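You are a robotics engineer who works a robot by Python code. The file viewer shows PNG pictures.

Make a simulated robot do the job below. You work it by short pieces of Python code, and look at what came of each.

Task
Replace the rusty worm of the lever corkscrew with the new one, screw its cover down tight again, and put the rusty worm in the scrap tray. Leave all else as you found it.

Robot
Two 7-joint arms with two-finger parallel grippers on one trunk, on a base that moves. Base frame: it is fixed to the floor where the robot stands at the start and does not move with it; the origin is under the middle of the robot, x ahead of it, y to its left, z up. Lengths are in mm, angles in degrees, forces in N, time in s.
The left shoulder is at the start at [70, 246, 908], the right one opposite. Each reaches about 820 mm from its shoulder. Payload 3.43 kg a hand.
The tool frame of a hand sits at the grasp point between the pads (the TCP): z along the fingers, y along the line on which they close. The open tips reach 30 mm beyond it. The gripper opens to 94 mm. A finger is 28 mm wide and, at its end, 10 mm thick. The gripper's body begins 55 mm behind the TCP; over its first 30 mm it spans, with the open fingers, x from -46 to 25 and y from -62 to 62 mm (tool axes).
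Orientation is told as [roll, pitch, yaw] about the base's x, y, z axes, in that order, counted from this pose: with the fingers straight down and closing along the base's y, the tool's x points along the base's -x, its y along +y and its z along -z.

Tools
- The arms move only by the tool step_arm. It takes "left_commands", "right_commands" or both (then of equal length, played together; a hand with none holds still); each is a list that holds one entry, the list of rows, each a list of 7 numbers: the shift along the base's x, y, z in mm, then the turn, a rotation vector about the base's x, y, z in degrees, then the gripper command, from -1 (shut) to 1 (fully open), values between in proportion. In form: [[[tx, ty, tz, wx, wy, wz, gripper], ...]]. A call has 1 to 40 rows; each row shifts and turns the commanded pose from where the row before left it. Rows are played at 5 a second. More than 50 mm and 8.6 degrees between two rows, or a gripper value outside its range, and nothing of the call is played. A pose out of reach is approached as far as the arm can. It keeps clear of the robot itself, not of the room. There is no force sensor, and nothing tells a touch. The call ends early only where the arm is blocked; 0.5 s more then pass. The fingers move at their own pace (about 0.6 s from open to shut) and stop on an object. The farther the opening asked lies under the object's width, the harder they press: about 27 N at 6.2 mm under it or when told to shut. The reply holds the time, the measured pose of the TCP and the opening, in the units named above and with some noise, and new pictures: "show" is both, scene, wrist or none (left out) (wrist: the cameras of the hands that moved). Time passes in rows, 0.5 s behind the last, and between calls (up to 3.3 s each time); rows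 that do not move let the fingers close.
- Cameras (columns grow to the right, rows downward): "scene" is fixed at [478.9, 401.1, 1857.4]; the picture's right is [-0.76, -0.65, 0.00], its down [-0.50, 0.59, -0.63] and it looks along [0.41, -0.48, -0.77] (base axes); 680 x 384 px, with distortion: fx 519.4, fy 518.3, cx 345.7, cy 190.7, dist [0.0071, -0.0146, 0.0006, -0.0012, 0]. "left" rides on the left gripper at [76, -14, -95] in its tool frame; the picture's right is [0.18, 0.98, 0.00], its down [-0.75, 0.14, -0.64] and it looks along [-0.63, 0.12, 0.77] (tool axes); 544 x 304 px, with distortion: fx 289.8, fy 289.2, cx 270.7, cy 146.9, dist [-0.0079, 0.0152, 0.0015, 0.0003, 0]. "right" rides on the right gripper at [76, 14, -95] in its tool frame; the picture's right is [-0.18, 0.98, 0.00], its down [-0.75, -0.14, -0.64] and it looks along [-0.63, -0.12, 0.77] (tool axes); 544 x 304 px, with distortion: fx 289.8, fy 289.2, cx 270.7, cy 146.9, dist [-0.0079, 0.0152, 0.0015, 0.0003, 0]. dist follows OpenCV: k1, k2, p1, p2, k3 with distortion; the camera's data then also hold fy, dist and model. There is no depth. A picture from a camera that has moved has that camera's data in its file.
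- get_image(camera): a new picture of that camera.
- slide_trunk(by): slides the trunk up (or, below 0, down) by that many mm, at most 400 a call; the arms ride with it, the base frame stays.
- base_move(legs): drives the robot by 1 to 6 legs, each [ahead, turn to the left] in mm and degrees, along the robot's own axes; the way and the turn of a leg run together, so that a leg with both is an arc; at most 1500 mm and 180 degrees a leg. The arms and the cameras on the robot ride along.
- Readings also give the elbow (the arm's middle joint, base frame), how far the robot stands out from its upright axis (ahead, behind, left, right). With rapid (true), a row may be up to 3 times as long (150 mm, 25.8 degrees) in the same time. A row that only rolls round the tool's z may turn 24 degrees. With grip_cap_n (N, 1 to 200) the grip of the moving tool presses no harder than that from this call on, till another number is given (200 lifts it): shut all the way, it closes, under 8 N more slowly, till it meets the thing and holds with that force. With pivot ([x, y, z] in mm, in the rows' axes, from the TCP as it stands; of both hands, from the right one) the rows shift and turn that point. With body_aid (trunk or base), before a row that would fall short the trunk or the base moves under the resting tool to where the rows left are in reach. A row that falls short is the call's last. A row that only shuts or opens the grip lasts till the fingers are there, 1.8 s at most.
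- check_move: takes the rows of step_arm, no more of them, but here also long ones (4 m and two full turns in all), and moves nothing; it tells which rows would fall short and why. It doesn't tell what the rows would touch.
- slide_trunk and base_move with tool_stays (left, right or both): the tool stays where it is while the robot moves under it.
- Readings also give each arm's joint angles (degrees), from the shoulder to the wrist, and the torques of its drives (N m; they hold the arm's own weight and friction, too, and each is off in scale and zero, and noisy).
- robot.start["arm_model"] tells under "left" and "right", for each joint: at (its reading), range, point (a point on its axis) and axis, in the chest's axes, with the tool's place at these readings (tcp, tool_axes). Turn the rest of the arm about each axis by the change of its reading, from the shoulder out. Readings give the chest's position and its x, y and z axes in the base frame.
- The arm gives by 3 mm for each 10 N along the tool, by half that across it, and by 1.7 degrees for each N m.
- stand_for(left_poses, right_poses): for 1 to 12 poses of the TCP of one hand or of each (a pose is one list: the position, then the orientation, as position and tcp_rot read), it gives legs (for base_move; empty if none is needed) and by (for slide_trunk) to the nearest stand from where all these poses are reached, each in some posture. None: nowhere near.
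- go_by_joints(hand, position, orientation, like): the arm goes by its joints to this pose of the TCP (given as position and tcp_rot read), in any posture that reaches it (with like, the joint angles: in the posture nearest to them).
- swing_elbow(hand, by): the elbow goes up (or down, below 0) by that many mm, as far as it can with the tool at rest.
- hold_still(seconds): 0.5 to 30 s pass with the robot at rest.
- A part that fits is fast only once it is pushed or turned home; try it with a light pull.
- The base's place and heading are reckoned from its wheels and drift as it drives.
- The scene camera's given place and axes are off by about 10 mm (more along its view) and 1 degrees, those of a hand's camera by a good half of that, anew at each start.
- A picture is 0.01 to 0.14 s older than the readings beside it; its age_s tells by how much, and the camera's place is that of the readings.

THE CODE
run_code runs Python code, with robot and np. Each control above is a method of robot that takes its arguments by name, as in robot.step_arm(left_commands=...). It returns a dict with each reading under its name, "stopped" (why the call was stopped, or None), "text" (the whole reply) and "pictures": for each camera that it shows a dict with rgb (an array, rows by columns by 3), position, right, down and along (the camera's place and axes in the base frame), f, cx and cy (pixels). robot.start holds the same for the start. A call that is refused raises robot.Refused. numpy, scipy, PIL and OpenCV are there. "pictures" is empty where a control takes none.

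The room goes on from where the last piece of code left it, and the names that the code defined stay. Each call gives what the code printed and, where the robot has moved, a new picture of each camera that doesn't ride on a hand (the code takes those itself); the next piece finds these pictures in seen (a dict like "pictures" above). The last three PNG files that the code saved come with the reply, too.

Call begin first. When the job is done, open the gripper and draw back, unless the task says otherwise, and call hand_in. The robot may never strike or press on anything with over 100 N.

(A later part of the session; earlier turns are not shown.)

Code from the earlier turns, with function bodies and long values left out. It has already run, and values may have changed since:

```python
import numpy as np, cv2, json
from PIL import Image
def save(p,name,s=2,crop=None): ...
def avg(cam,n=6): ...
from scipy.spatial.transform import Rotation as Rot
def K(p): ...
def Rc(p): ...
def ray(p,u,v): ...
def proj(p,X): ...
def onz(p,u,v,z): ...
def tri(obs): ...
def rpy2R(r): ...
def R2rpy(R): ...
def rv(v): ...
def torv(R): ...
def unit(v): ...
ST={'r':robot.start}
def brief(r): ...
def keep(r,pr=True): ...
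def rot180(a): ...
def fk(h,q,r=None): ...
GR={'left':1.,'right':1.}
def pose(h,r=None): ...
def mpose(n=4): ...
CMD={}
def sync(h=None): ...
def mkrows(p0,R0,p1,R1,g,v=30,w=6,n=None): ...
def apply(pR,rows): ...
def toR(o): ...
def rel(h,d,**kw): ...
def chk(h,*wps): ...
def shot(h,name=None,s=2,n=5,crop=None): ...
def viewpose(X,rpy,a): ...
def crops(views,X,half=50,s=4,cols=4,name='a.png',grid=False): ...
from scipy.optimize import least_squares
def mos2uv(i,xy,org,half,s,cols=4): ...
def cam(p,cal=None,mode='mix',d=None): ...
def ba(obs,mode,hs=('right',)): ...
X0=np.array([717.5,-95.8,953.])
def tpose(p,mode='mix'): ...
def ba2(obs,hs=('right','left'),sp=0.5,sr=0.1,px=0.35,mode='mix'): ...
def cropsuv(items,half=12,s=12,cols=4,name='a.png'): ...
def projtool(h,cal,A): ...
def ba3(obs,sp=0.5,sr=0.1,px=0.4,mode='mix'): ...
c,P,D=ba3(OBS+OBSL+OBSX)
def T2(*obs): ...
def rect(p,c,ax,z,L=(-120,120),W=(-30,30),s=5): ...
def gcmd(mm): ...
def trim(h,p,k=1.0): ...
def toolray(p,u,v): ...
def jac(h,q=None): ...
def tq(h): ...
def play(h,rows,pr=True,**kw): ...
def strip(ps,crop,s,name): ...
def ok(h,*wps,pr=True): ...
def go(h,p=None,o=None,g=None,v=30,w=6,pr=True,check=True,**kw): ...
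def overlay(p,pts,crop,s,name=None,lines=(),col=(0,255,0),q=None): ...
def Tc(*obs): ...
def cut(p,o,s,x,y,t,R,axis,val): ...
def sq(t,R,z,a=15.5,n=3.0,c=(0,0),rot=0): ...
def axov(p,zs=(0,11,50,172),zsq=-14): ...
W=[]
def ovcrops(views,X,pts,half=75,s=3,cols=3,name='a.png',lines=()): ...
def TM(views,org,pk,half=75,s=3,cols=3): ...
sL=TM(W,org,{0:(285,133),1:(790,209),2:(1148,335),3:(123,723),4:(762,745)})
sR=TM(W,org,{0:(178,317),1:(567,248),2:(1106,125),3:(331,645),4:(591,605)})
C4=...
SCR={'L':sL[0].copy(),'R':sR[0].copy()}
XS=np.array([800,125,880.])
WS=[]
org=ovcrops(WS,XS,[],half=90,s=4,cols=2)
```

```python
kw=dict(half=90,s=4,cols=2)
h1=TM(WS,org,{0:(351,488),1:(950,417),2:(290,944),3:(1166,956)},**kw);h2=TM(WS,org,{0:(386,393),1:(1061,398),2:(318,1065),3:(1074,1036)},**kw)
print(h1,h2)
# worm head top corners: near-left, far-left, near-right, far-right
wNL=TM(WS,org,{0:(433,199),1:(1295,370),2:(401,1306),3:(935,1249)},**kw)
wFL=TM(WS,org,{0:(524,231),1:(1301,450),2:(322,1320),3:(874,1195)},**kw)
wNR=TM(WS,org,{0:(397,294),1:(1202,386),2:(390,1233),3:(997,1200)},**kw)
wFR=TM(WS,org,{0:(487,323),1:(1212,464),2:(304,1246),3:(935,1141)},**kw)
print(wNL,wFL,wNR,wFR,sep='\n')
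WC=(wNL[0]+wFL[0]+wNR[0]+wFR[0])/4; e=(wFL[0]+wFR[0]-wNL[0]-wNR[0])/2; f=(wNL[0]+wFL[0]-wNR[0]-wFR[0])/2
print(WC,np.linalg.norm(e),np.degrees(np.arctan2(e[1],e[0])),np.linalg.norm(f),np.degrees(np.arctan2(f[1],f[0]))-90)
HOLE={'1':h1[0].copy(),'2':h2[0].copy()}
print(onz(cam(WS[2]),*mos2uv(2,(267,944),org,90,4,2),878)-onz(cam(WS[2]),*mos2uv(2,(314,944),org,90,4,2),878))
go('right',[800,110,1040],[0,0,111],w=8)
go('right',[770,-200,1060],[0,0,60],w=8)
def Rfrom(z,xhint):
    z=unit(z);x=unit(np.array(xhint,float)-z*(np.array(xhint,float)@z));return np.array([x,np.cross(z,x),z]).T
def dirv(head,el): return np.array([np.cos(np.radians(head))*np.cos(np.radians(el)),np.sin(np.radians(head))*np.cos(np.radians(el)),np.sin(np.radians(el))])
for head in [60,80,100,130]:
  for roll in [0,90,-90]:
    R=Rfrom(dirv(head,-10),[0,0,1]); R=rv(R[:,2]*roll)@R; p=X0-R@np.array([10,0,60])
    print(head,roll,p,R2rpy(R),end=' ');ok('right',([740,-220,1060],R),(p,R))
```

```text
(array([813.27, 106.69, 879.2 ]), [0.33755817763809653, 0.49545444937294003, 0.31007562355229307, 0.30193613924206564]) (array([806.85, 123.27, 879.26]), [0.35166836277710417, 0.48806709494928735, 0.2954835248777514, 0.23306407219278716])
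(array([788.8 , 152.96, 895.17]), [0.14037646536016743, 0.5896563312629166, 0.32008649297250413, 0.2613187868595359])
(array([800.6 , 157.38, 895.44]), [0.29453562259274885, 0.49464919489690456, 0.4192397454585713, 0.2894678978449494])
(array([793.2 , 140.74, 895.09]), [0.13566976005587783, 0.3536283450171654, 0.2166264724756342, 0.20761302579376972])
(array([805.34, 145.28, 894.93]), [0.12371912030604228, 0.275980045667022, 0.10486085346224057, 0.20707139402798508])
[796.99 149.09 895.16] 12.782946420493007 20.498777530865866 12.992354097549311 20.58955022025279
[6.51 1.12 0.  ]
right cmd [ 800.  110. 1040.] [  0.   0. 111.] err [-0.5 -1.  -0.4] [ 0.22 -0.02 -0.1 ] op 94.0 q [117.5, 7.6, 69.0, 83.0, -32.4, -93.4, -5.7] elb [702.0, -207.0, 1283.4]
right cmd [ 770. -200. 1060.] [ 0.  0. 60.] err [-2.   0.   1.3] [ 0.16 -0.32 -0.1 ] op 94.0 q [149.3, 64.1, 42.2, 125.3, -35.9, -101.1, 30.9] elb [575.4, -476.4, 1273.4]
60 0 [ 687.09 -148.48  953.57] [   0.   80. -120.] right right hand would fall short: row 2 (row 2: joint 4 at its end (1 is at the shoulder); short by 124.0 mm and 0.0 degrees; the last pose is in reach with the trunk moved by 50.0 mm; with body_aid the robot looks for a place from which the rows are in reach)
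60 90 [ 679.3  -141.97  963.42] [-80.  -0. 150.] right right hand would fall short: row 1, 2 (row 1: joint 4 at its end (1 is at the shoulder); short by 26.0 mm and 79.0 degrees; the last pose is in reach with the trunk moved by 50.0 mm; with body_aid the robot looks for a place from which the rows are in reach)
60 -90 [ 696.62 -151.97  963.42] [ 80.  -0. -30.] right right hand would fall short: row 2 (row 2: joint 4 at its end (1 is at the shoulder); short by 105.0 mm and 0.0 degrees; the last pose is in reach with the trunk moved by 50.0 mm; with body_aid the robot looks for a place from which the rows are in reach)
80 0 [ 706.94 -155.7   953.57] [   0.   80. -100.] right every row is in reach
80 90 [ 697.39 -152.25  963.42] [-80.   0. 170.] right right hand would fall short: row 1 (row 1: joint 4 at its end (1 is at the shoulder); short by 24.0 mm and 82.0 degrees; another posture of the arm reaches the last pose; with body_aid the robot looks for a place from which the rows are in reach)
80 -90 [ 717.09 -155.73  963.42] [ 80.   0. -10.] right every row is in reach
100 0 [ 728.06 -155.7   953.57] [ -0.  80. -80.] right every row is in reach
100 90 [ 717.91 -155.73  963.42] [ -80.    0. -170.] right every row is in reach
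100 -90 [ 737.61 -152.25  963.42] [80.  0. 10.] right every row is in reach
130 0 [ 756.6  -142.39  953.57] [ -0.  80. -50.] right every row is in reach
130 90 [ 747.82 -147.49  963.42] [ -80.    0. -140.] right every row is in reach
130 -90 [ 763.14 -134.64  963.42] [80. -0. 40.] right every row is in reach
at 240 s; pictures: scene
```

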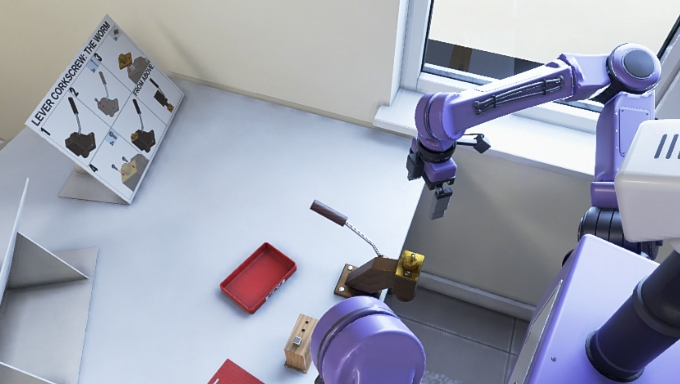

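```python
X0=np.array([716.9,-95.3,953.4])
ROBS=rpy2R([55,0,-15]);POBS=X0+[0,0,8]-ROBS@np.array([15,0,75.]);print(POBS)
go('right',POBS-ROBS[:,2]*50,ROBS,g=-1,v=20)
go('right',POBS,ROBS,v=10)
O1=shot('right','a.png')
TIP=np.array([0,0,172.])
go('left',[690,50,1200],[0,0,0],v=20)
go('left',[SCR['R'][0],SCR['R'][1],1165],[0,0,0],v=20)
O2=shot('right','b.png');O2l=shot('left','c.png')
```

```text
[ 715.49 -158.53 1004.42]
right cmd [ 704.89 -198.09 1033.1 ] [ 55.   0. -15.] err [ 1.31 -0.21 -0.5 ] [-1.36 -0.49  2.19] op 0.0 q [139.9, 127.8, 47.4, 143.7, -46.9, -85.0, 71.9] elb [396.6, -497.3, 1024.2]
right cmd [ 715.49 -158.53 1004.42] [ 55.   0. -15.] err [ 4.11 -2.07  0.78] [-1.43 -0.37  2.39] op 0.0 q [144.0, 121.9, 34.0, 143.4, -58.7, -73.3, 71.0] elb [424.0, -502.7, 1034.4]
left cmd [ 690.   50. 1200.] [-0.  0. -0.] err [ 1.9  1.1 -1.2] [ 0.1 -0.  -0.2] op 30.2 q [133.0, 20.6, 84.7, 99.4, -10.6, -115.0, 106.4] elb [546.6, 353.1, 1350.1]
left cmd [ 724.65 -115.5  1165.  ] [-0.  0.  0.] err [ 1.35  0.6  -0.1 ] [-0.1 -0.1 -0.1] op 30.2 q [128.6, -12.5, 83.9, 68.3, -13.6, -111.1, 105.2] elb [586.3, 191.3, 1328.6]
at 250 s; pictures: scene, a.png, b.png, c.png
```

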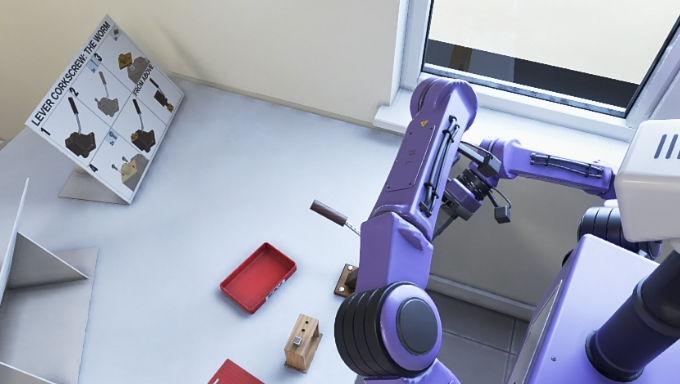

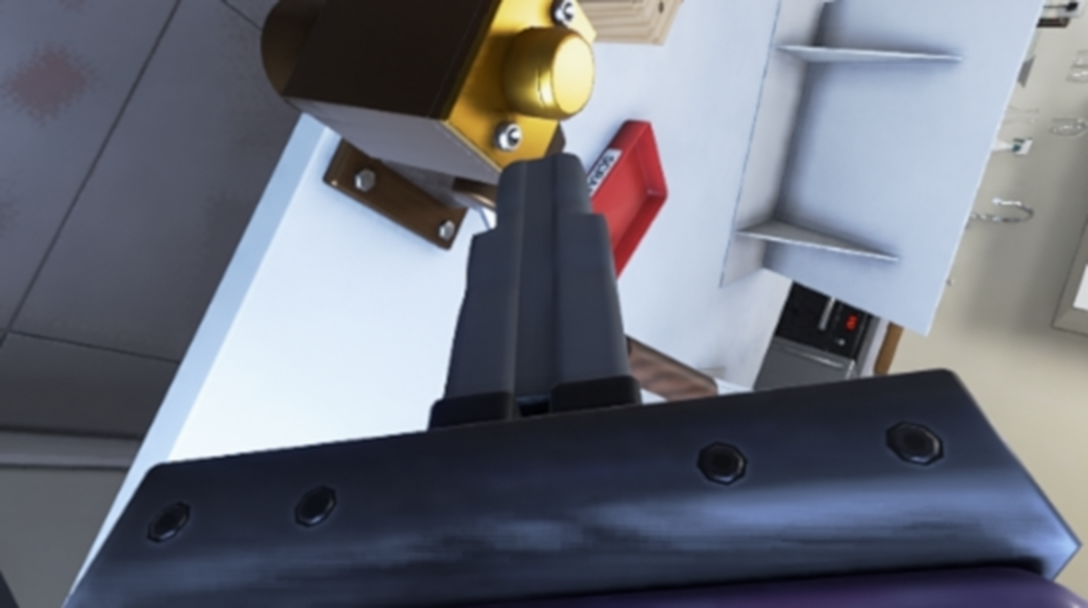

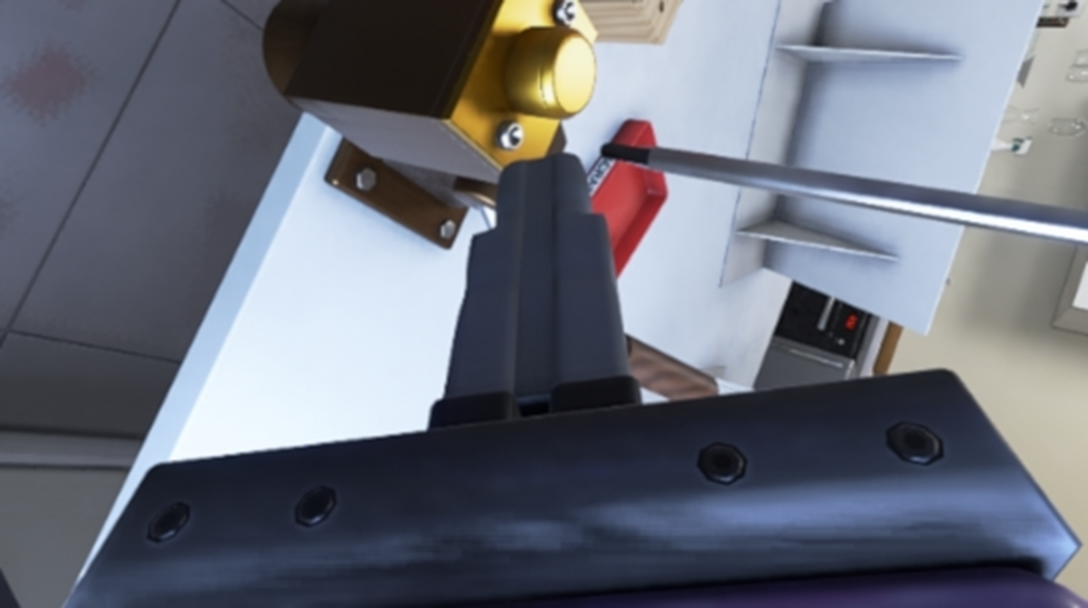

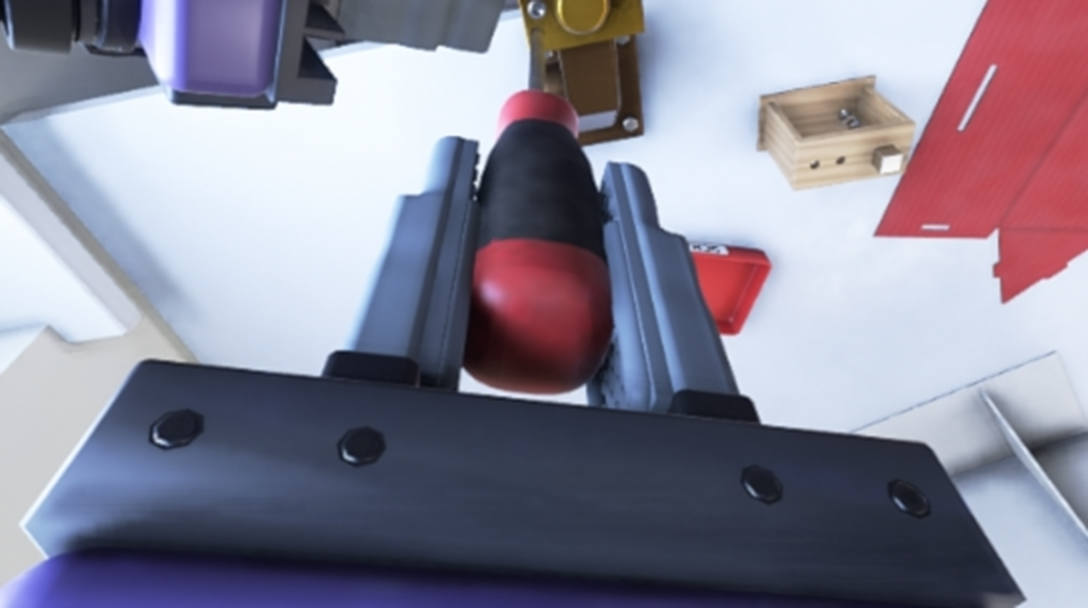

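```python
ROBS=rpy2R([55,0,-5]);POBS=X0+[0,0,8]-ROBS@np.array([8,0,72.]);print(POBS)
go('right',POBS,ROBS,v=10,w=3)
def roll(h,deg,step=15,**kw):  # about base +z
    n=max(1,int(np.ceil(abs(deg)/step-1e-9))); return play(h,[[0,0,0,0,0,deg/n,GR[h]]]*n,**kw)
def yawof(h='left'): 
    y=R2rpy(CMD[h][1])[2]; return y-360 if y>75 else y
go('left',[SCR['R'][0],SCR['R'][1],1142],[0,0,0],v=10)
roll('left',45)
TV=[]
for i in range(8):
    if i: roll('left',-45,pr=False)
    keep(robot.hold_still(seconds=0.5),False)
    TV.append((shot('right',n=4),shot('left',n=4)));print(yawof(),ST['r']['left_joint angles'],tpose(TV[-1][1])[0]-CMD['left'][0],R2rpy(tpose(TV[-1][1])[1]))
org=ovcrops([a for a,b in TV],SCR['R']+[0,0,8],[SCR['R']],half=22,s=8,cols=4)
```

```text
[ 719.73 -154.75 1002.7 ]
right cmd [ 719.73 -154.75 1002.7 ] [55.  0. -5.] err [ 3.47 -3.05 -0.2 ] [-1.55 -0.59  1.89] op 0.0 q [149.2, 114.9, 29.1, 137.6, -48.5, -75.4, 61.9] elb [453.6, -513.8, 1053.1]
left cmd [ 724.65 -115.5  1142.  ] [0. 0. 0.] err [1.15 1.1  1.4 ] [-0.1 -0.1 -0.1] op 30.2 q [126.3, -11.9, 83.5, 71.2, -17.3, -108.1, 105.2] elb [595.1, 193.7, 1320.6]
left cmd [ 724.65 -115.5  1142.  ] [ 0.  0. 45.] err [ 0.55 -1.3  -0.1 ] [-0.07  0.07 -0.3 ] op 30.2 q [136.0, -14.1, 73.1, 71.1, -7.5, -99.6, 140.1] elb [567.1, 179.3, 1352.0]
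45.00000000000002 [136.0, -14.1, 73.1, 71.2, -7.6, -99.6, 140.0] [ 0.42 -0.41 -0.25] [ 0.03  0.06 44.57]
-1.6447368308702563e-16 [126.1, -12.0, 83.6, 71.1, -17.5, -108.3, 105.4] [1.   0.04 1.31] [-0.06 -0.05 -0.14]
-45.00000000000001 [116.3, -11.7, 93.3, 71.2, -25.0, -118.0, 69.7] [ 1.29  0.01 -0.66] [ -0.19  -0.   -45.14]
-90.0 [108.3, -12.9, 102.0, 70.9, -28.7, -129.1, 33.9] [0.42 0.89 0.35] [ -0.25  -0.04 -90.01]
-135.0 [105.1, -13.7, 105.3, 70.9, -30.0, -133.5, -7.6] [1.37 0.7  0.53] [  -0.06   -0.08 -135.07]
-180.0 [103.7, -14.1, 106.3, 70.9, -30.4, -135.4, -51.1] [ 0.64 -0.12  0.18] [ -0.18  -0.22 179.92]
-224.99999999999997 [104.3, -13.9, 106.1, 71.0, -30.4, -134.8, -96.3] [0.99 0.13 0.6 ] [ -0.1   -0.01 135.21]
-270.0000000000001 [101.7, -14.6, 108.5, 71.3, -31.0, -138.7, -138.3] [ 0.17 -0.25 -0.99] [-0.1  -0.12 89.99]
at 265 s; pictures: scene, a.png
```

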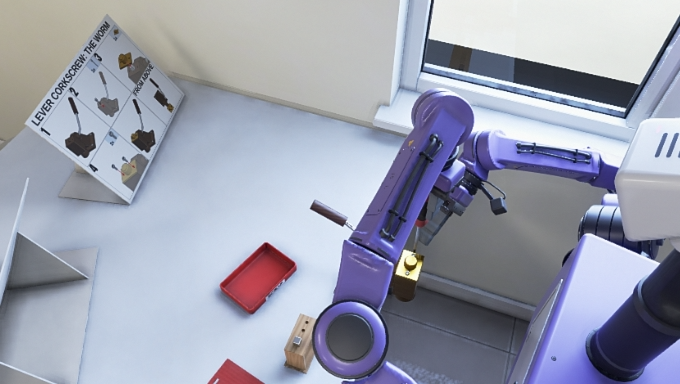

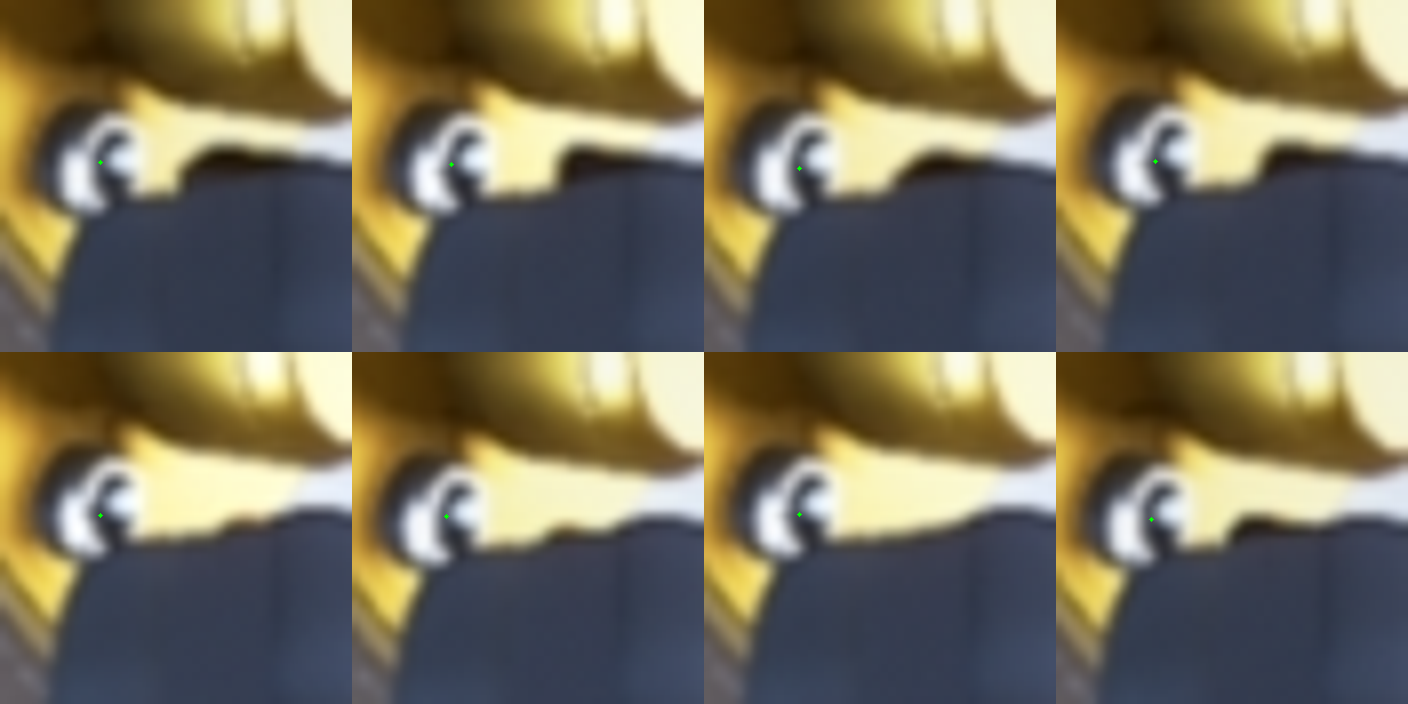

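```python
sync('right')
def observe(S,a=(22,0,58),o=(55,0,-5)):
    R=rpy2R(o); go('right',np.array(S)+[0,0,4]-R@np.array(a,float),R,v=10,w=3)
observe(SCR['R'])
TV=[]
for i in range(8):
    if i: roll('left',45,pr=False)
    keep(robot.hold_still(seconds=0.5),False)
    TV.append((shot('right',n=4),shot('left',n=4)));print(round(yawof()),ST['r']['left_joint angles'],tpose(TV[-1][1])[0]-CMD['left'][0],R2rpy(tpose(TV[-1][1])[1]))
org=ovcrops([a for a,b in TV],SCR['R']+[0,0,9],[SCR['R']],half=22,s=8,cols=4)
```

```text
right cmd [ 742.43 -164.75  993.54] [55.  0. -5.] err [ 0.27  1.65 -0.34] [-0.12 -0.19  0.2 ] op 0.0 q [151.9, 114.2, 24.6, 133.4, -48.7, -72.9, 58.8] elb [458.9, -511.8, 1054.6]
-270 [101.8, -14.6, 108.5, 71.1, -31.0, -138.7, -138.3] [ 0.75 -0.34  0.15] [-0.12 -0.11 90.1 ]
-225 [112.6, -12.2, 97.3, 70.9, -26.8, -123.4, -106.0] [0.6  0.55 0.23] [ -0.15  -0.23 134.88]
-180 [121.8, -11.6, 88.1, 71.1, -21.0, -112.7, -70.3] [1.26 1.03 0.98] [  0.02   0.06 179.87]
-135 [131.5, -12.9, 78.0, 71.0, -12.3, -103.6, -35.1] [0.99 0.64 0.59] [  -0.     -0.02 -135.3 ]
-90 [137.6, -14.6, 71.5, 71.0, -5.5, -98.8, 3.6] [0.95 0.28 0.1 ] [ -0.07   0.02 -90.2 ]
-45 [138.2, -14.7, 71.0, 71.0, -4.9, -98.5, 48.3] [ 0.75 -0.06  0.68] [ -0.02   0.05 -45.01]
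0 [138.1, -14.8, 70.8, 71.0, -4.9, -98.4, 93.0] [ 1.45  0.56 -0.18] [ 0.14  0.11 -0.1 ]
45 [137.5, -14.4, 71.7, 71.1, -6.0, -98.8, 138.7] [ 1.47 -0.34  0.71] [-0.06 -0.1  44.76]
at 278 s; pictures: scene, a.png
```

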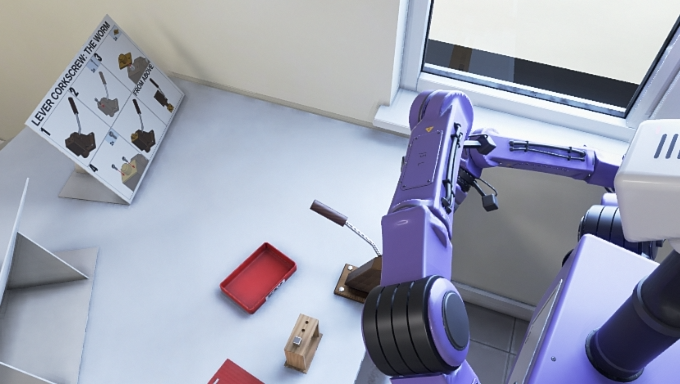

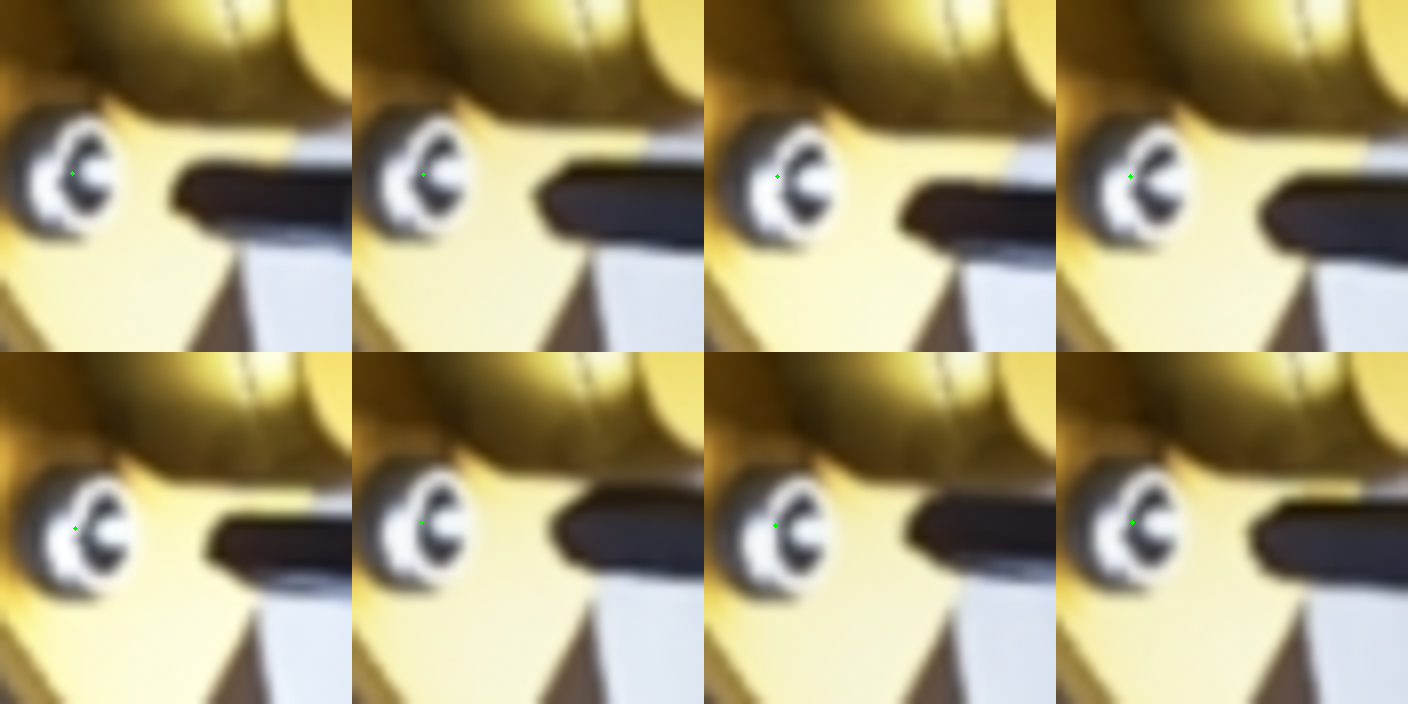

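```python
tp=[(171,197),(533,199),(898,217),(1257,215),(207,551),(551,529),(906,531),(1249,537)]
rc=[(88,174),(440,174),(807,182),(1160,182),(104,534),(440,526),(800,534),(1152,526)]
TUV=[mos2uv(i,xy,org,22,8) for i,xy in enumerate(tp)];RUV=np.mean([mos2uv(i,xy,org,22,8) for i,xy in enumerate(rc)],0)
print(RUV,np.std([mos2uv(i,xy,org,22,8) for i,xy in enumerate(rc)],0))
OC=cam(TV[0][0])
for k in ['position','right','down','along']: OC[k]=np.mean([cam(a)[k] for a,b in TV],0)
print('recess ray at z',[onz(OC,*RUV,z) for z in [956,957,958]],SCR['R'])
offL=np.mean([tpose(b)[0]-b['tcp'] for a,b in TV],0);print('offL',offL)
def f(x):
    return np.concatenate([proj(OC,b['tcp']+np.r_[x[3:5],offL[2]]+b['R']@x[:3])[0]-uv for (a,b),uv in zip(TV,TUV)]+[(x[3:5]-offL[:2])/1.5])
s=least_squares(f,[0,0,175,0,0]);print(s.x,s.fun)
TIP=s.x[:3].copy()
rel('left',[0,0,25])
LW=[]
for i in range(4):
    if i: roll('left',-90,pr=False)
    LW.append(shot('left',n=8))
org2=ovcrops(LW,SCR['R']+[0,0,10],[SCR['R']],half=22,s=8,cols=4)
```

```text
[262.48  39.25] [0.04 0.  ]
recess ray at z [array([ 726.21, -113.09,  956.  ]), array([ 725.6, -114.2,  957. ]), array([ 724.98, -115.3 ,  958.  ])] [ 724.65 -115.5   956.27]
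offL [1.03 0.29 0.41]
[  0.88   0.57 176.58   1.17   0.21] [ 0.64 -0.83 -0.4   0.48  0.74 -0.02  0.74 -0.25  0.48  0.33 -0.72  0.53 -0.85  0.51 -0.62 -0.77  0.09 -0.05]
left cmd [ 724.65 -115.5  1167.  ] [ 0.  0. 45.] err [0.05 0.1  0.6 ] [ 0.07 -0.07 -0.3 ] op 30.2 q [138.5, -14.6, 73.3, 68.0, -3.2, -103.6, 140.2] elb [556.8, 175.7, 1359.9]
at 284 s; pictures: scene, a.png
```

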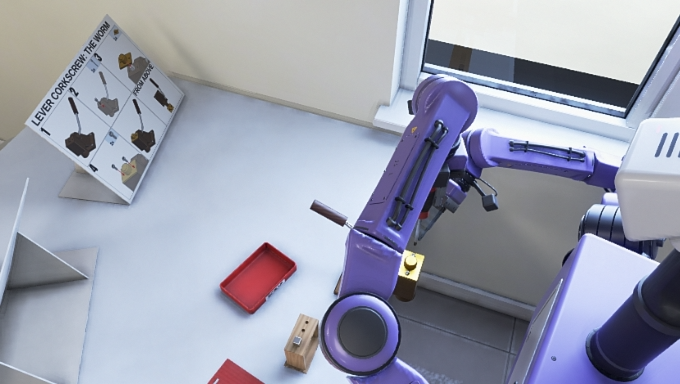

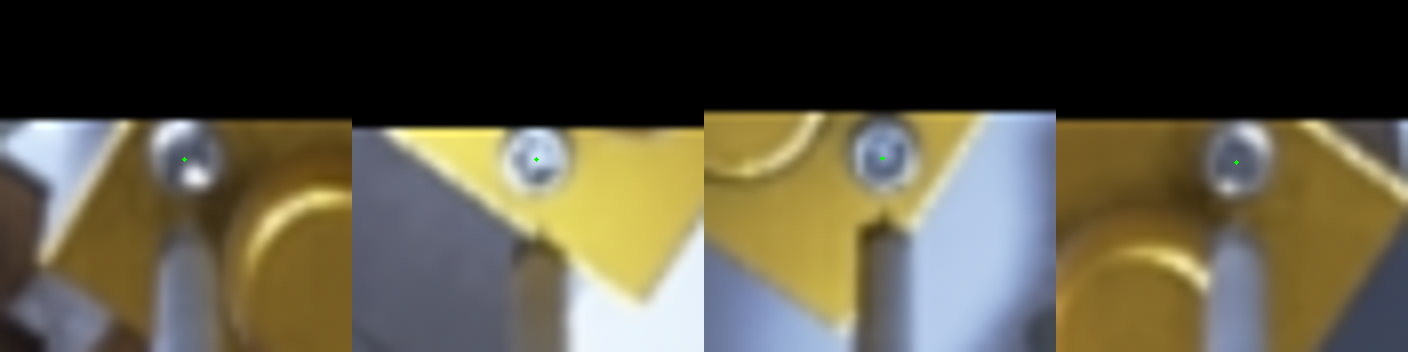

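```python
OFFL=np.array([1.05,0.25,0.4])
DRV={'yaw':yawof()}
def Ryaw(y): return rpy2R([0,0,y])
def tipcmd(): return CMD['left'][0]+CMD['left'][1]@TIP+OFFL
def tipmeas():
    p,R=pose('left');a,b,_=fk('left',ST['r']['left_joint angles']); return (p+a)/2+Rot.from_matrix([R,b]).mean().as_matrix()@TIP
def drv(T=None,yaw=None,z=None,v=10,w=8):
    T0=tipcmd();y0=DRV['yaw'];T=T0.copy() if T is None else np.array(T,float);yaw=y0 if yaw is None else yaw
    if z is not None: T[2]=z
    n=max(1,int(np.ceil(max(np.linalg.norm(T-T0)/v,abs(yaw-y0)/w)-1e-9)));rows=[];p,R=CMD['left']
    for i in range(1,n+1):
        Ri=Ryaw(y0+(yaw-y0)*i/n);pi=T0+(T-T0)*i/n-Ri@TIP-OFFL
        rows.append(list(map(float,list(pi-p)+list(torv(Ri@R.T))+[-1])));p,R=pi,Ri
    DRV['yaw']=yaw
    return play('left',rows,pr=False)
def fz(h,t0):
    jz=jac(h)[2]; return -(jz@(tq(h)-t0))/(jz@jz)
def status(tag=''):
    r=ST['r'];m=tipmeas();c=tipcmd();ye=(r['left_tcp_rot'][2]-DRV['yaw']+180)%360-180
    print(tag,'yaw %.0f (%.1f) cmdz %.2f measz %.2f rawz %.1f dxy'%(DRV['yaw'],ye,c[2],m[2],r['left_position'][2]-TIP[2]),(m-c)[:2],'tq',tq('left'),'Fz %.1f'%fz('left',DRV['t0']),'op',r['left_opening'])
S=SCR['R']
drv([S[0],S[1],968],-250)
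drv(z=961,v=2);DRV['t0']=tq('left');status()
IM=[shot('right',n=3)]
for z in [959,958,957,956,955,954,953]:
    drv(z=z);status();IM.append(shot('right',n=3))
def obsmos(IM,X,half=20,s=8,cols=4,name='a.png',rot=True):
    u,v=proj(cam(IM[0]),X)[0];x0=int(round(u))-half;y0=int(round(v))-half;tiles=[]
    for p in IM:
        t=overlay(p,[],(x0,y0,x0+2*half,y0+2*half),s); t=np.rot90(t).copy() if rot else t; t[:1]=0;t[:,:1]=0; tiles.append(t)
    while len(tiles)%cols: tiles.append(np.zeros_like(tiles[0]))
    Image.fromarray(np.vstack([np.hstack(tiles[i:i+cols]) for i in range(0,len(tiles),cols)])).save(name)
obsmos(IM,S+[0,0,5])
```

```text
yaw -250 (-0.1) cmdz 961.00 measz 960.43 rawz 960.4 dxy [0.4  0.35] tq [12.52  2.77  8.33 -1.16 -0.1   0.15 -0.04] Fz -0.0 op 30.2
 yaw -250 (-0.1) cmdz 959.00 measz 958.74 rawz 959.2 dxy [0.55 0.72] tq [12.52  2.62  8.39 -1.97 -0.1   0.13 -0.08] Fz -0.2 op 30.2
 yaw -250 (-0.1) cmdz 958.00 measz 958.70 rawz 959.1 dxy [0.5  0.66] tq [12.43  2.83  8.49 -1.95 -0.13  0.11 -0.07] Fz -0.3 op 30.2
 yaw -250 (-0.1) cmdz 957.00 measz 956.32 rawz 956.5 dxy [-0.68  0.49] tq [12.66  3.56  8.3  -1.1  -0.06  0.1   0.04] Fz -0.5 op 30.2
 yaw -250 (-0.1) cmdz 956.00 measz 956.21 rawz 956.3 dxy [-0.78  0.4 ] tq [12.48  2.51  8.46 -1.89 -0.11  0.12 -0.05] Fz -0.2 op 30.2
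 yaw -250 (-0.1) cmdz 955.00 measz 955.34 rawz 955.7 dxy [0.77 0.42] tq [12.44  2.29  7.76 -1.55 -0.07  0.19 -0.06] Fz 1.2 op 30.2
 yaw -250 (-0.1) cmdz 954.00 measz 955.37 rawz 955.7 dxy [0.76 0.23] tq [12.22  2.21  7.21 -1.64  0.06  0.09 -0.06] Fz 2.4 op 30.2
 yaw -250 (-0.1) cmdz 953.00 measz 955.36 rawz 955.6 dxy [0.73 0.28] tq [11.21  2.17  6.96 -0.75 -0.09  0.27 -0.07] Fz 4.4 op 30.2
at 289 s; pictures: scene, a.png
```

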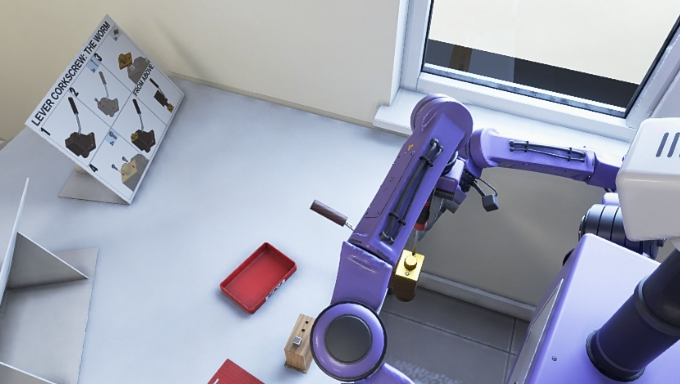

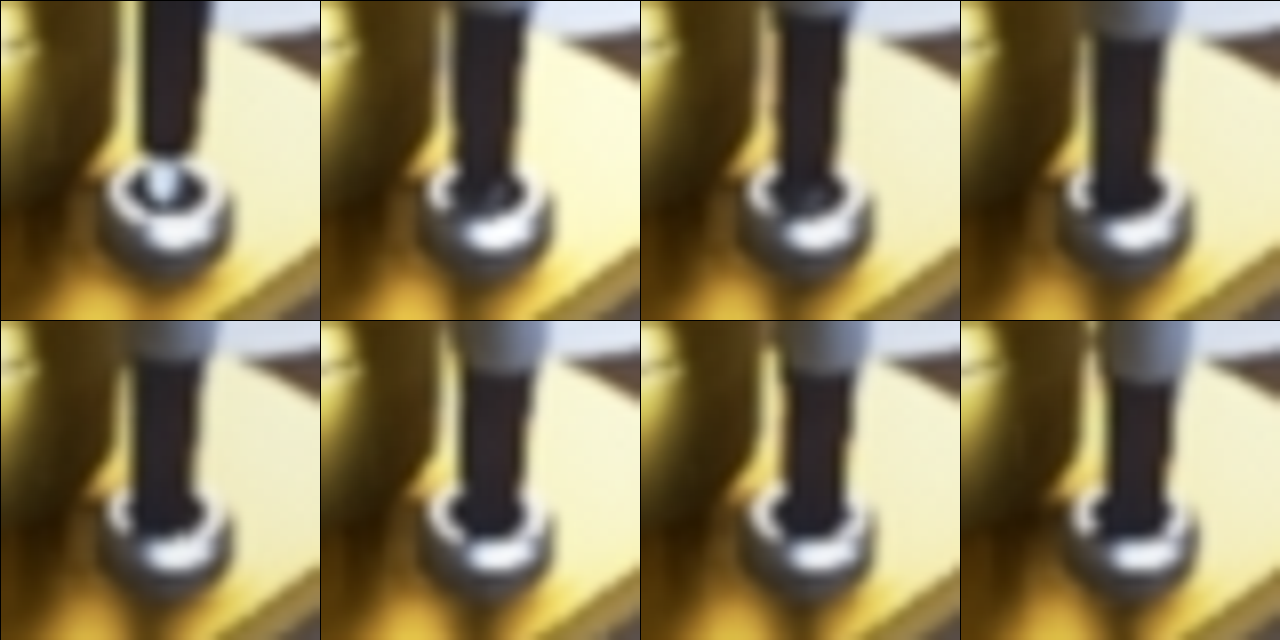

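```python
drv(z=951.5);status()
IM=[shot('right',n=3)]
for i in range(11):
    drv(yaw=DRV['yaw']+12,w=6);status();IM.append(shot('right',n=3))
obsmos(IM,S+[0,0,5])
```

```text
yaw -250 (-0.1) cmdz 951.50 measz 955.59 rawz 955.0 dxy [0.15 0.57] tq [10.13  2.52  5.92 -0.65  0.08  0.38 -0.09] Fz 7.5 op 30.2
 yaw -238 (-0.2) cmdz 951.50 measz 955.34 rawz 955.1 dxy [0.38 0.67] tq [10.65  2.08  5.24 -1.44  0.25 -0.06  0.03] Fz 7.7 op 30.2
 yaw -226 (-0.2) cmdz 951.50 measz 955.66 rawz 955.1 dxy [0.21 0.39] tq [10.8   2.99  5.42 -1.91  0.16 -0.02  0.04] Fz 6.3 op 30.2
 yaw -214 (-0.1) cmdz 951.50 measz 955.87 rawz 955.8 dxy [-0.46 -0.58] tq [10.82  3.79  5.41 -2.11  0.07  0.28  0.04] Fz 5.4 op 30.2
 yaw -202 (-0.3) cmdz 951.50 measz 955.63 rawz 955.8 dxy [ 0.32 -0.25] tq [10.46  3.39  5.21 -2.73  0.25  0.09 -0.03] Fz 5.8 op 30.2
 yaw -190 (-0.3) cmdz 951.50 measz 955.74 rawz 955.9 dxy [ 0.16 -0.29] tq [10.29  4.64  5.31 -2.74  0.16  0.21  0.02] Fz 4.4 op 30.2
 yaw -178 (-0.4) cmdz 951.50 measz 955.00 rawz 955.2 dxy [0.26 0.63] tq [ 9.78  4.5   5.44 -3.67  0.26  0.17  0.01] Fz 4.1 op 30.2
 yaw -166 (-0.5) cmdz 951.50 measz 955.19 rawz 955.2 dxy [0.14 0.8 ] tq [10.08  4.34  5.26 -4.11  0.47  0.29 -0.02] Fz 3.2 op 30.2
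 yaw -154 (-0.2) cmdz 951.50 measz 955.19 rawz 955.2 dxy [-0.01  0.21] tq [ 9.34  5.06  4.82 -4.2   0.23 -0.04 -0.07] Fz 3.2 op 30.2
 yaw -142 (-0.2) cmdz 951.50 measz 954.92 rawz 954.3 dxy [ 0.56 -0.05] tq [10.03  5.17  4.68 -4.79  0.24 -0.02  0.03] Fz 1.5 op 30.2
 yaw -130 (-0.2) cmdz 951.50 measz 954.66 rawz 954.3 dxy [0.14 0.04] tq [ 9.58  5.56  4.6  -5.11  0.39  0.08  0.  ] Fz 0.8 op 30.2
 yaw -118 (-0.2) cmdz 951.50 measz 955.84 rawz 956.0 dxy [-0.75 -0.02] tq [ 9.09  6.08  3.75 -4.13  0.16  0.06  0.01] Fz 2.0 op 30.2
at 299 s; pictures: scene, a.png
```

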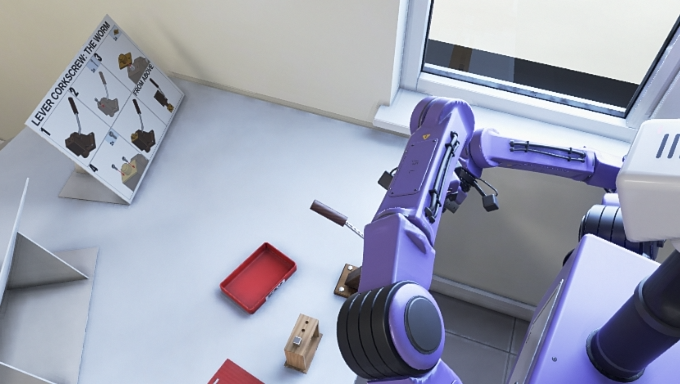

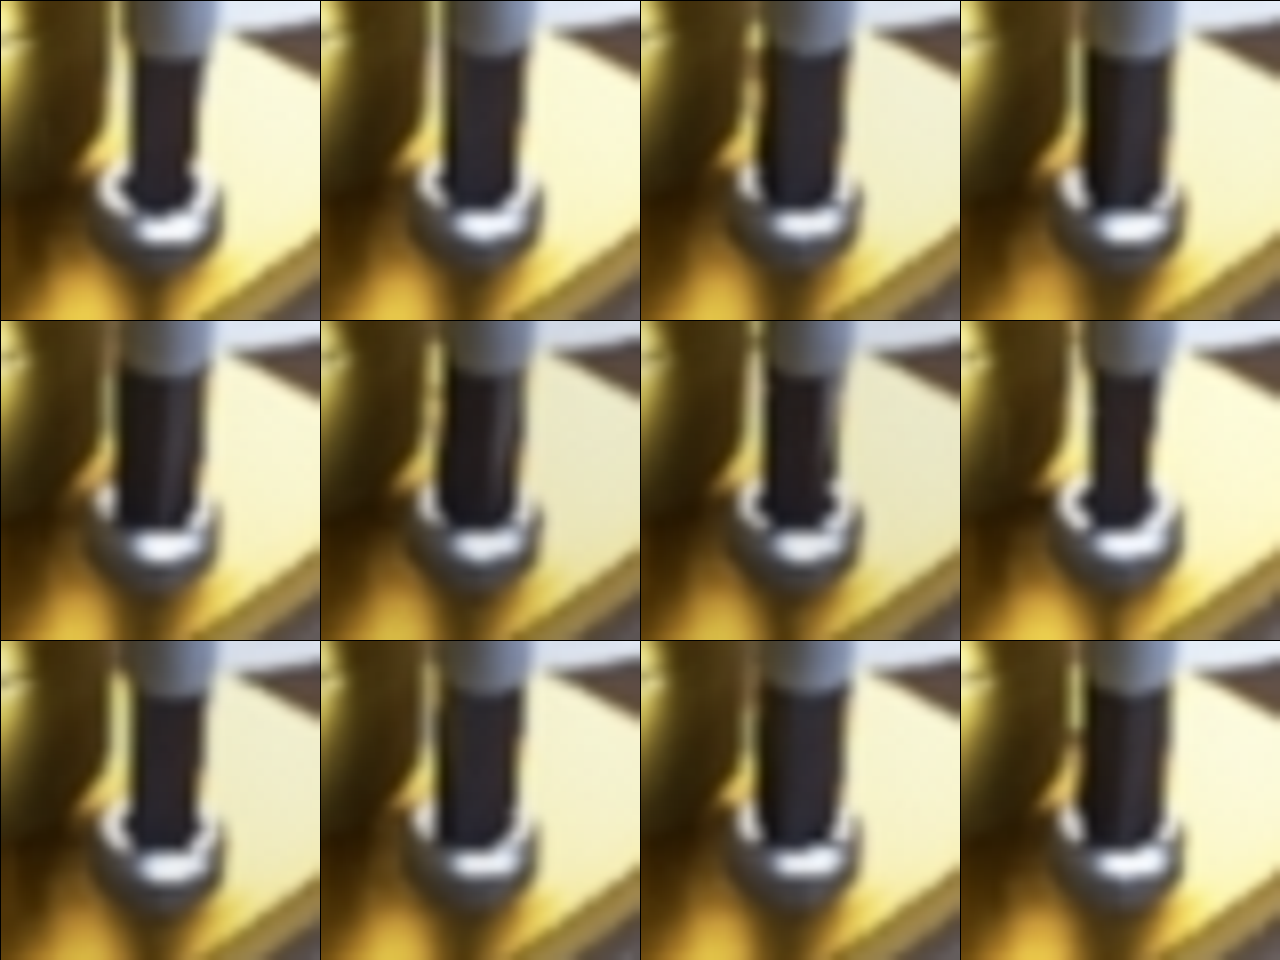

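```python
for y in [-80,-40,0,45]:
    drv(yaw=y,w=8);status()
drv(z=968,v=3)
A1=shot('right',n=8)
def gray(p): return cv2.cvtColor(p['rgb'],cv2.COLOR_RGB2GRAY).astype(np.float32)
def aligned(ref,p,box):
    a=gray(ref);b=gray(p);m=np.zeros(a.shape,np.uint8);m[box[1]:box[3],box[0]:box[2]]=1
    ga=cv2.GaussianBlur(a,(0,0),.8);gb=cv2.GaussianBlur(b,(0,0),.8)
    ga=np.hypot(cv2.Sobel(ga,-1,1,0),cv2.Sobel(ga,-1,0,1));gb=np.hypot(cv2.Sobel(gb,-1,1,0),cv2.Sobel(gb,-1,0,1))
    ga=np.sqrt(ga);gb=np.sqrt(gb)
    Wm=np.eye(2,3,dtype=np.float32)
    _,Wm=cv2.findTransformECC(ga,gb,Wm,cv2.MOTION_TRANSLATION,(3,100,1e-5),m,1)
    q=dict(ref);q['rgb']=cv2.warpAffine(p['rgb'],Wm,(a.shape[1],a.shape[0]),flags=cv2.INTER_CUBIC|cv2.WARP_INVERSE_MAP);q['shift']=Wm[:,2];return q
REF=TV[-1][0];save(A1,'b.png')
A1a=aligned(REF,A1,(150,0,252,75));print(A1a['shift'])
obsmos([REF,A1a],S+[0,0,5],half=24,s=14,cols=2)
```

```text
yaw -80 (-0.1) cmdz 951.50 measz 955.08 rawz 955.3 dxy [0.44 0.55] tq [ 8.75  8.04  4.09 -5.91  0.02 -0.05  0.05] Fz -3.0 op 30.2
 yaw -40 (-0.2) cmdz 951.50 measz 954.58 rawz 954.4 dxy [1.71 0.19] tq [ 9.27  7.    3.82 -6.76  0.25  0.29  0.01] Fz -3.2 op 30.2
 yaw 0 (0.0) cmdz 951.50 measz 954.75 rawz 954.5 dxy [1.74 0.39] tq [ 8.34  6.18  3.51 -5.39  0.33  0.51  0.05] Fz -0.2 op 30.2
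 yaw 45 (-0.2) cmdz 951.50 measz 955.63 rawz 955.9 dxy [-0.47  0.31] tq [ 8.52  6.72  3.69 -5.14  0.33  0.6   0.03] Fz -0.6 op 30.2
[-0.07 -0.08]
at 306 s; pictures: scene, b.png, a.png
```

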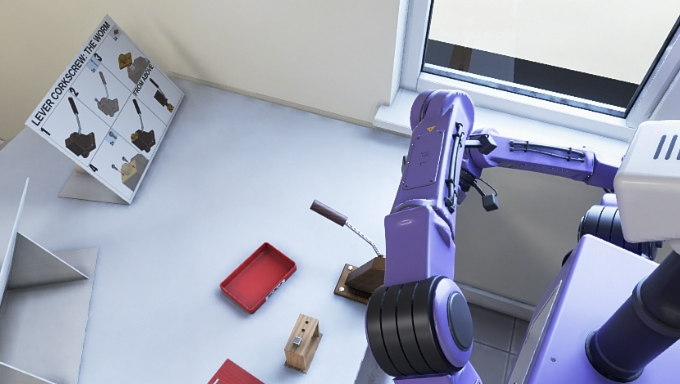

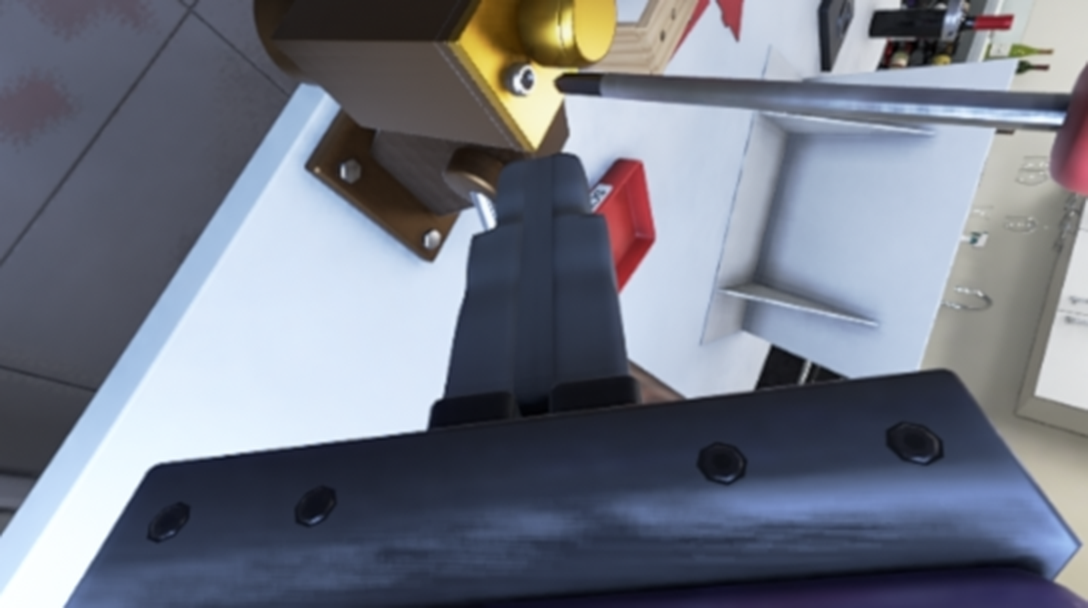

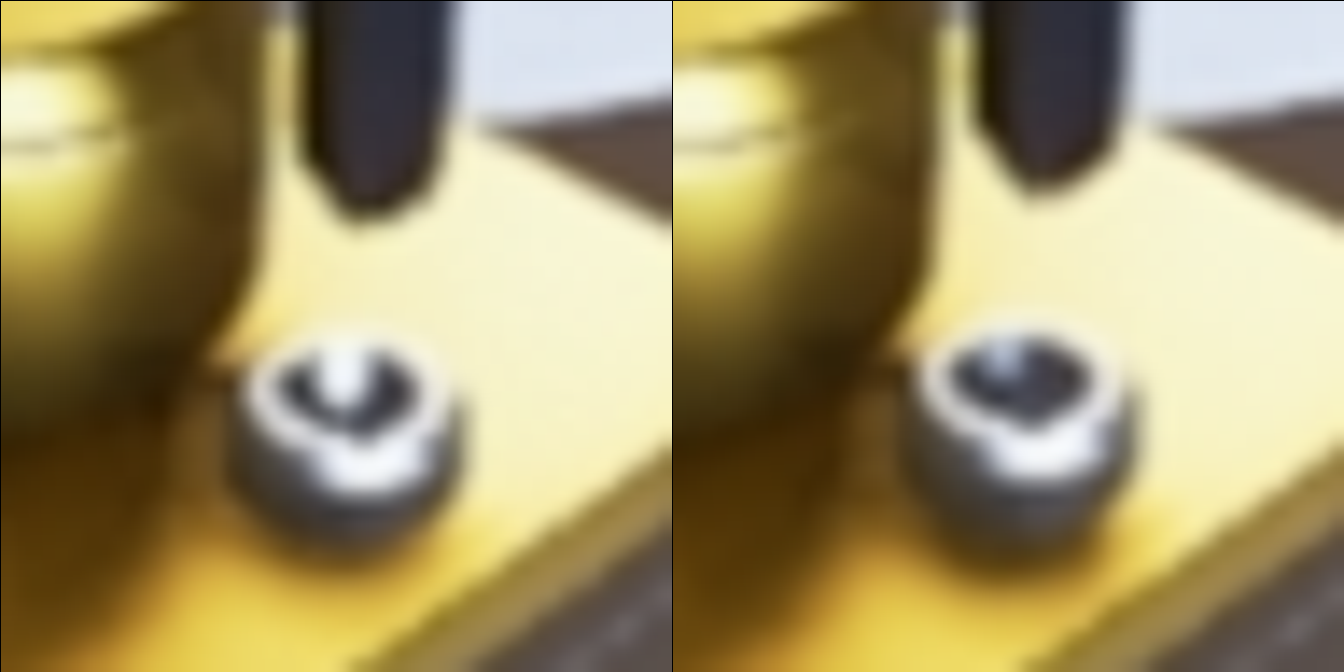

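```python
ZC=955.3; TURN={'R':295.,'L':0.}
def rise(k): return TURN[k]/360*0.7
def stroke(k,sgn,press=3.5,ya=-225,yb=45,lift=9,pr=True):
    S=SCR[k];z0=ZC+rise(k); y0,y1=(ya,yb) if sgn>0 else (yb,ya)
    drv([S[0],S[1],z0+lift],y0,w=8.5)
    drv(z=z0+1,v=4); drv(z=z0-press,v=1.5); a=tipmeas()[2]
    TURN[k]+=sgn*abs(yb-ya)
    drv(z=ZC+rise(k)-press,yaw=y1,w=8); b=tipmeas()[2]; t7=tq('left')[6]
    drv(z=ZC+rise(k)+lift,v=2.5)
    if pr: print(k,'turn',TURN[k],'exp %.2f -> %.2f meas %.2f -> %.2f t7 %.2f'%(z0,ZC+rise(k),a,b,t7))
    return shot('right',n=4)
IM=[REF,A1a]
for i in range(4): IM.append(aligned(REF,stroke('R',1),(150,0,245,75)))
obsmos(IM,S+[0,0,6],half=24,s=9,cols=3)
```

```text
R turn 565.0 exp 955.87 -> 956.40 meas 955.67 -> 956.82 t7 0.04
R turn 835.0 exp 956.40 -> 956.92 meas 955.26 -> 956.39 t7 0.02
R turn 1105.0 exp 956.92 -> 957.45 meas 956.32 -> 957.59 t7 -0.03
R turn 1375.0 exp 957.45 -> 957.97 meas 957.22 -> 958.06 t7 0.01
at 375 s; pictures: scene, a.png
```

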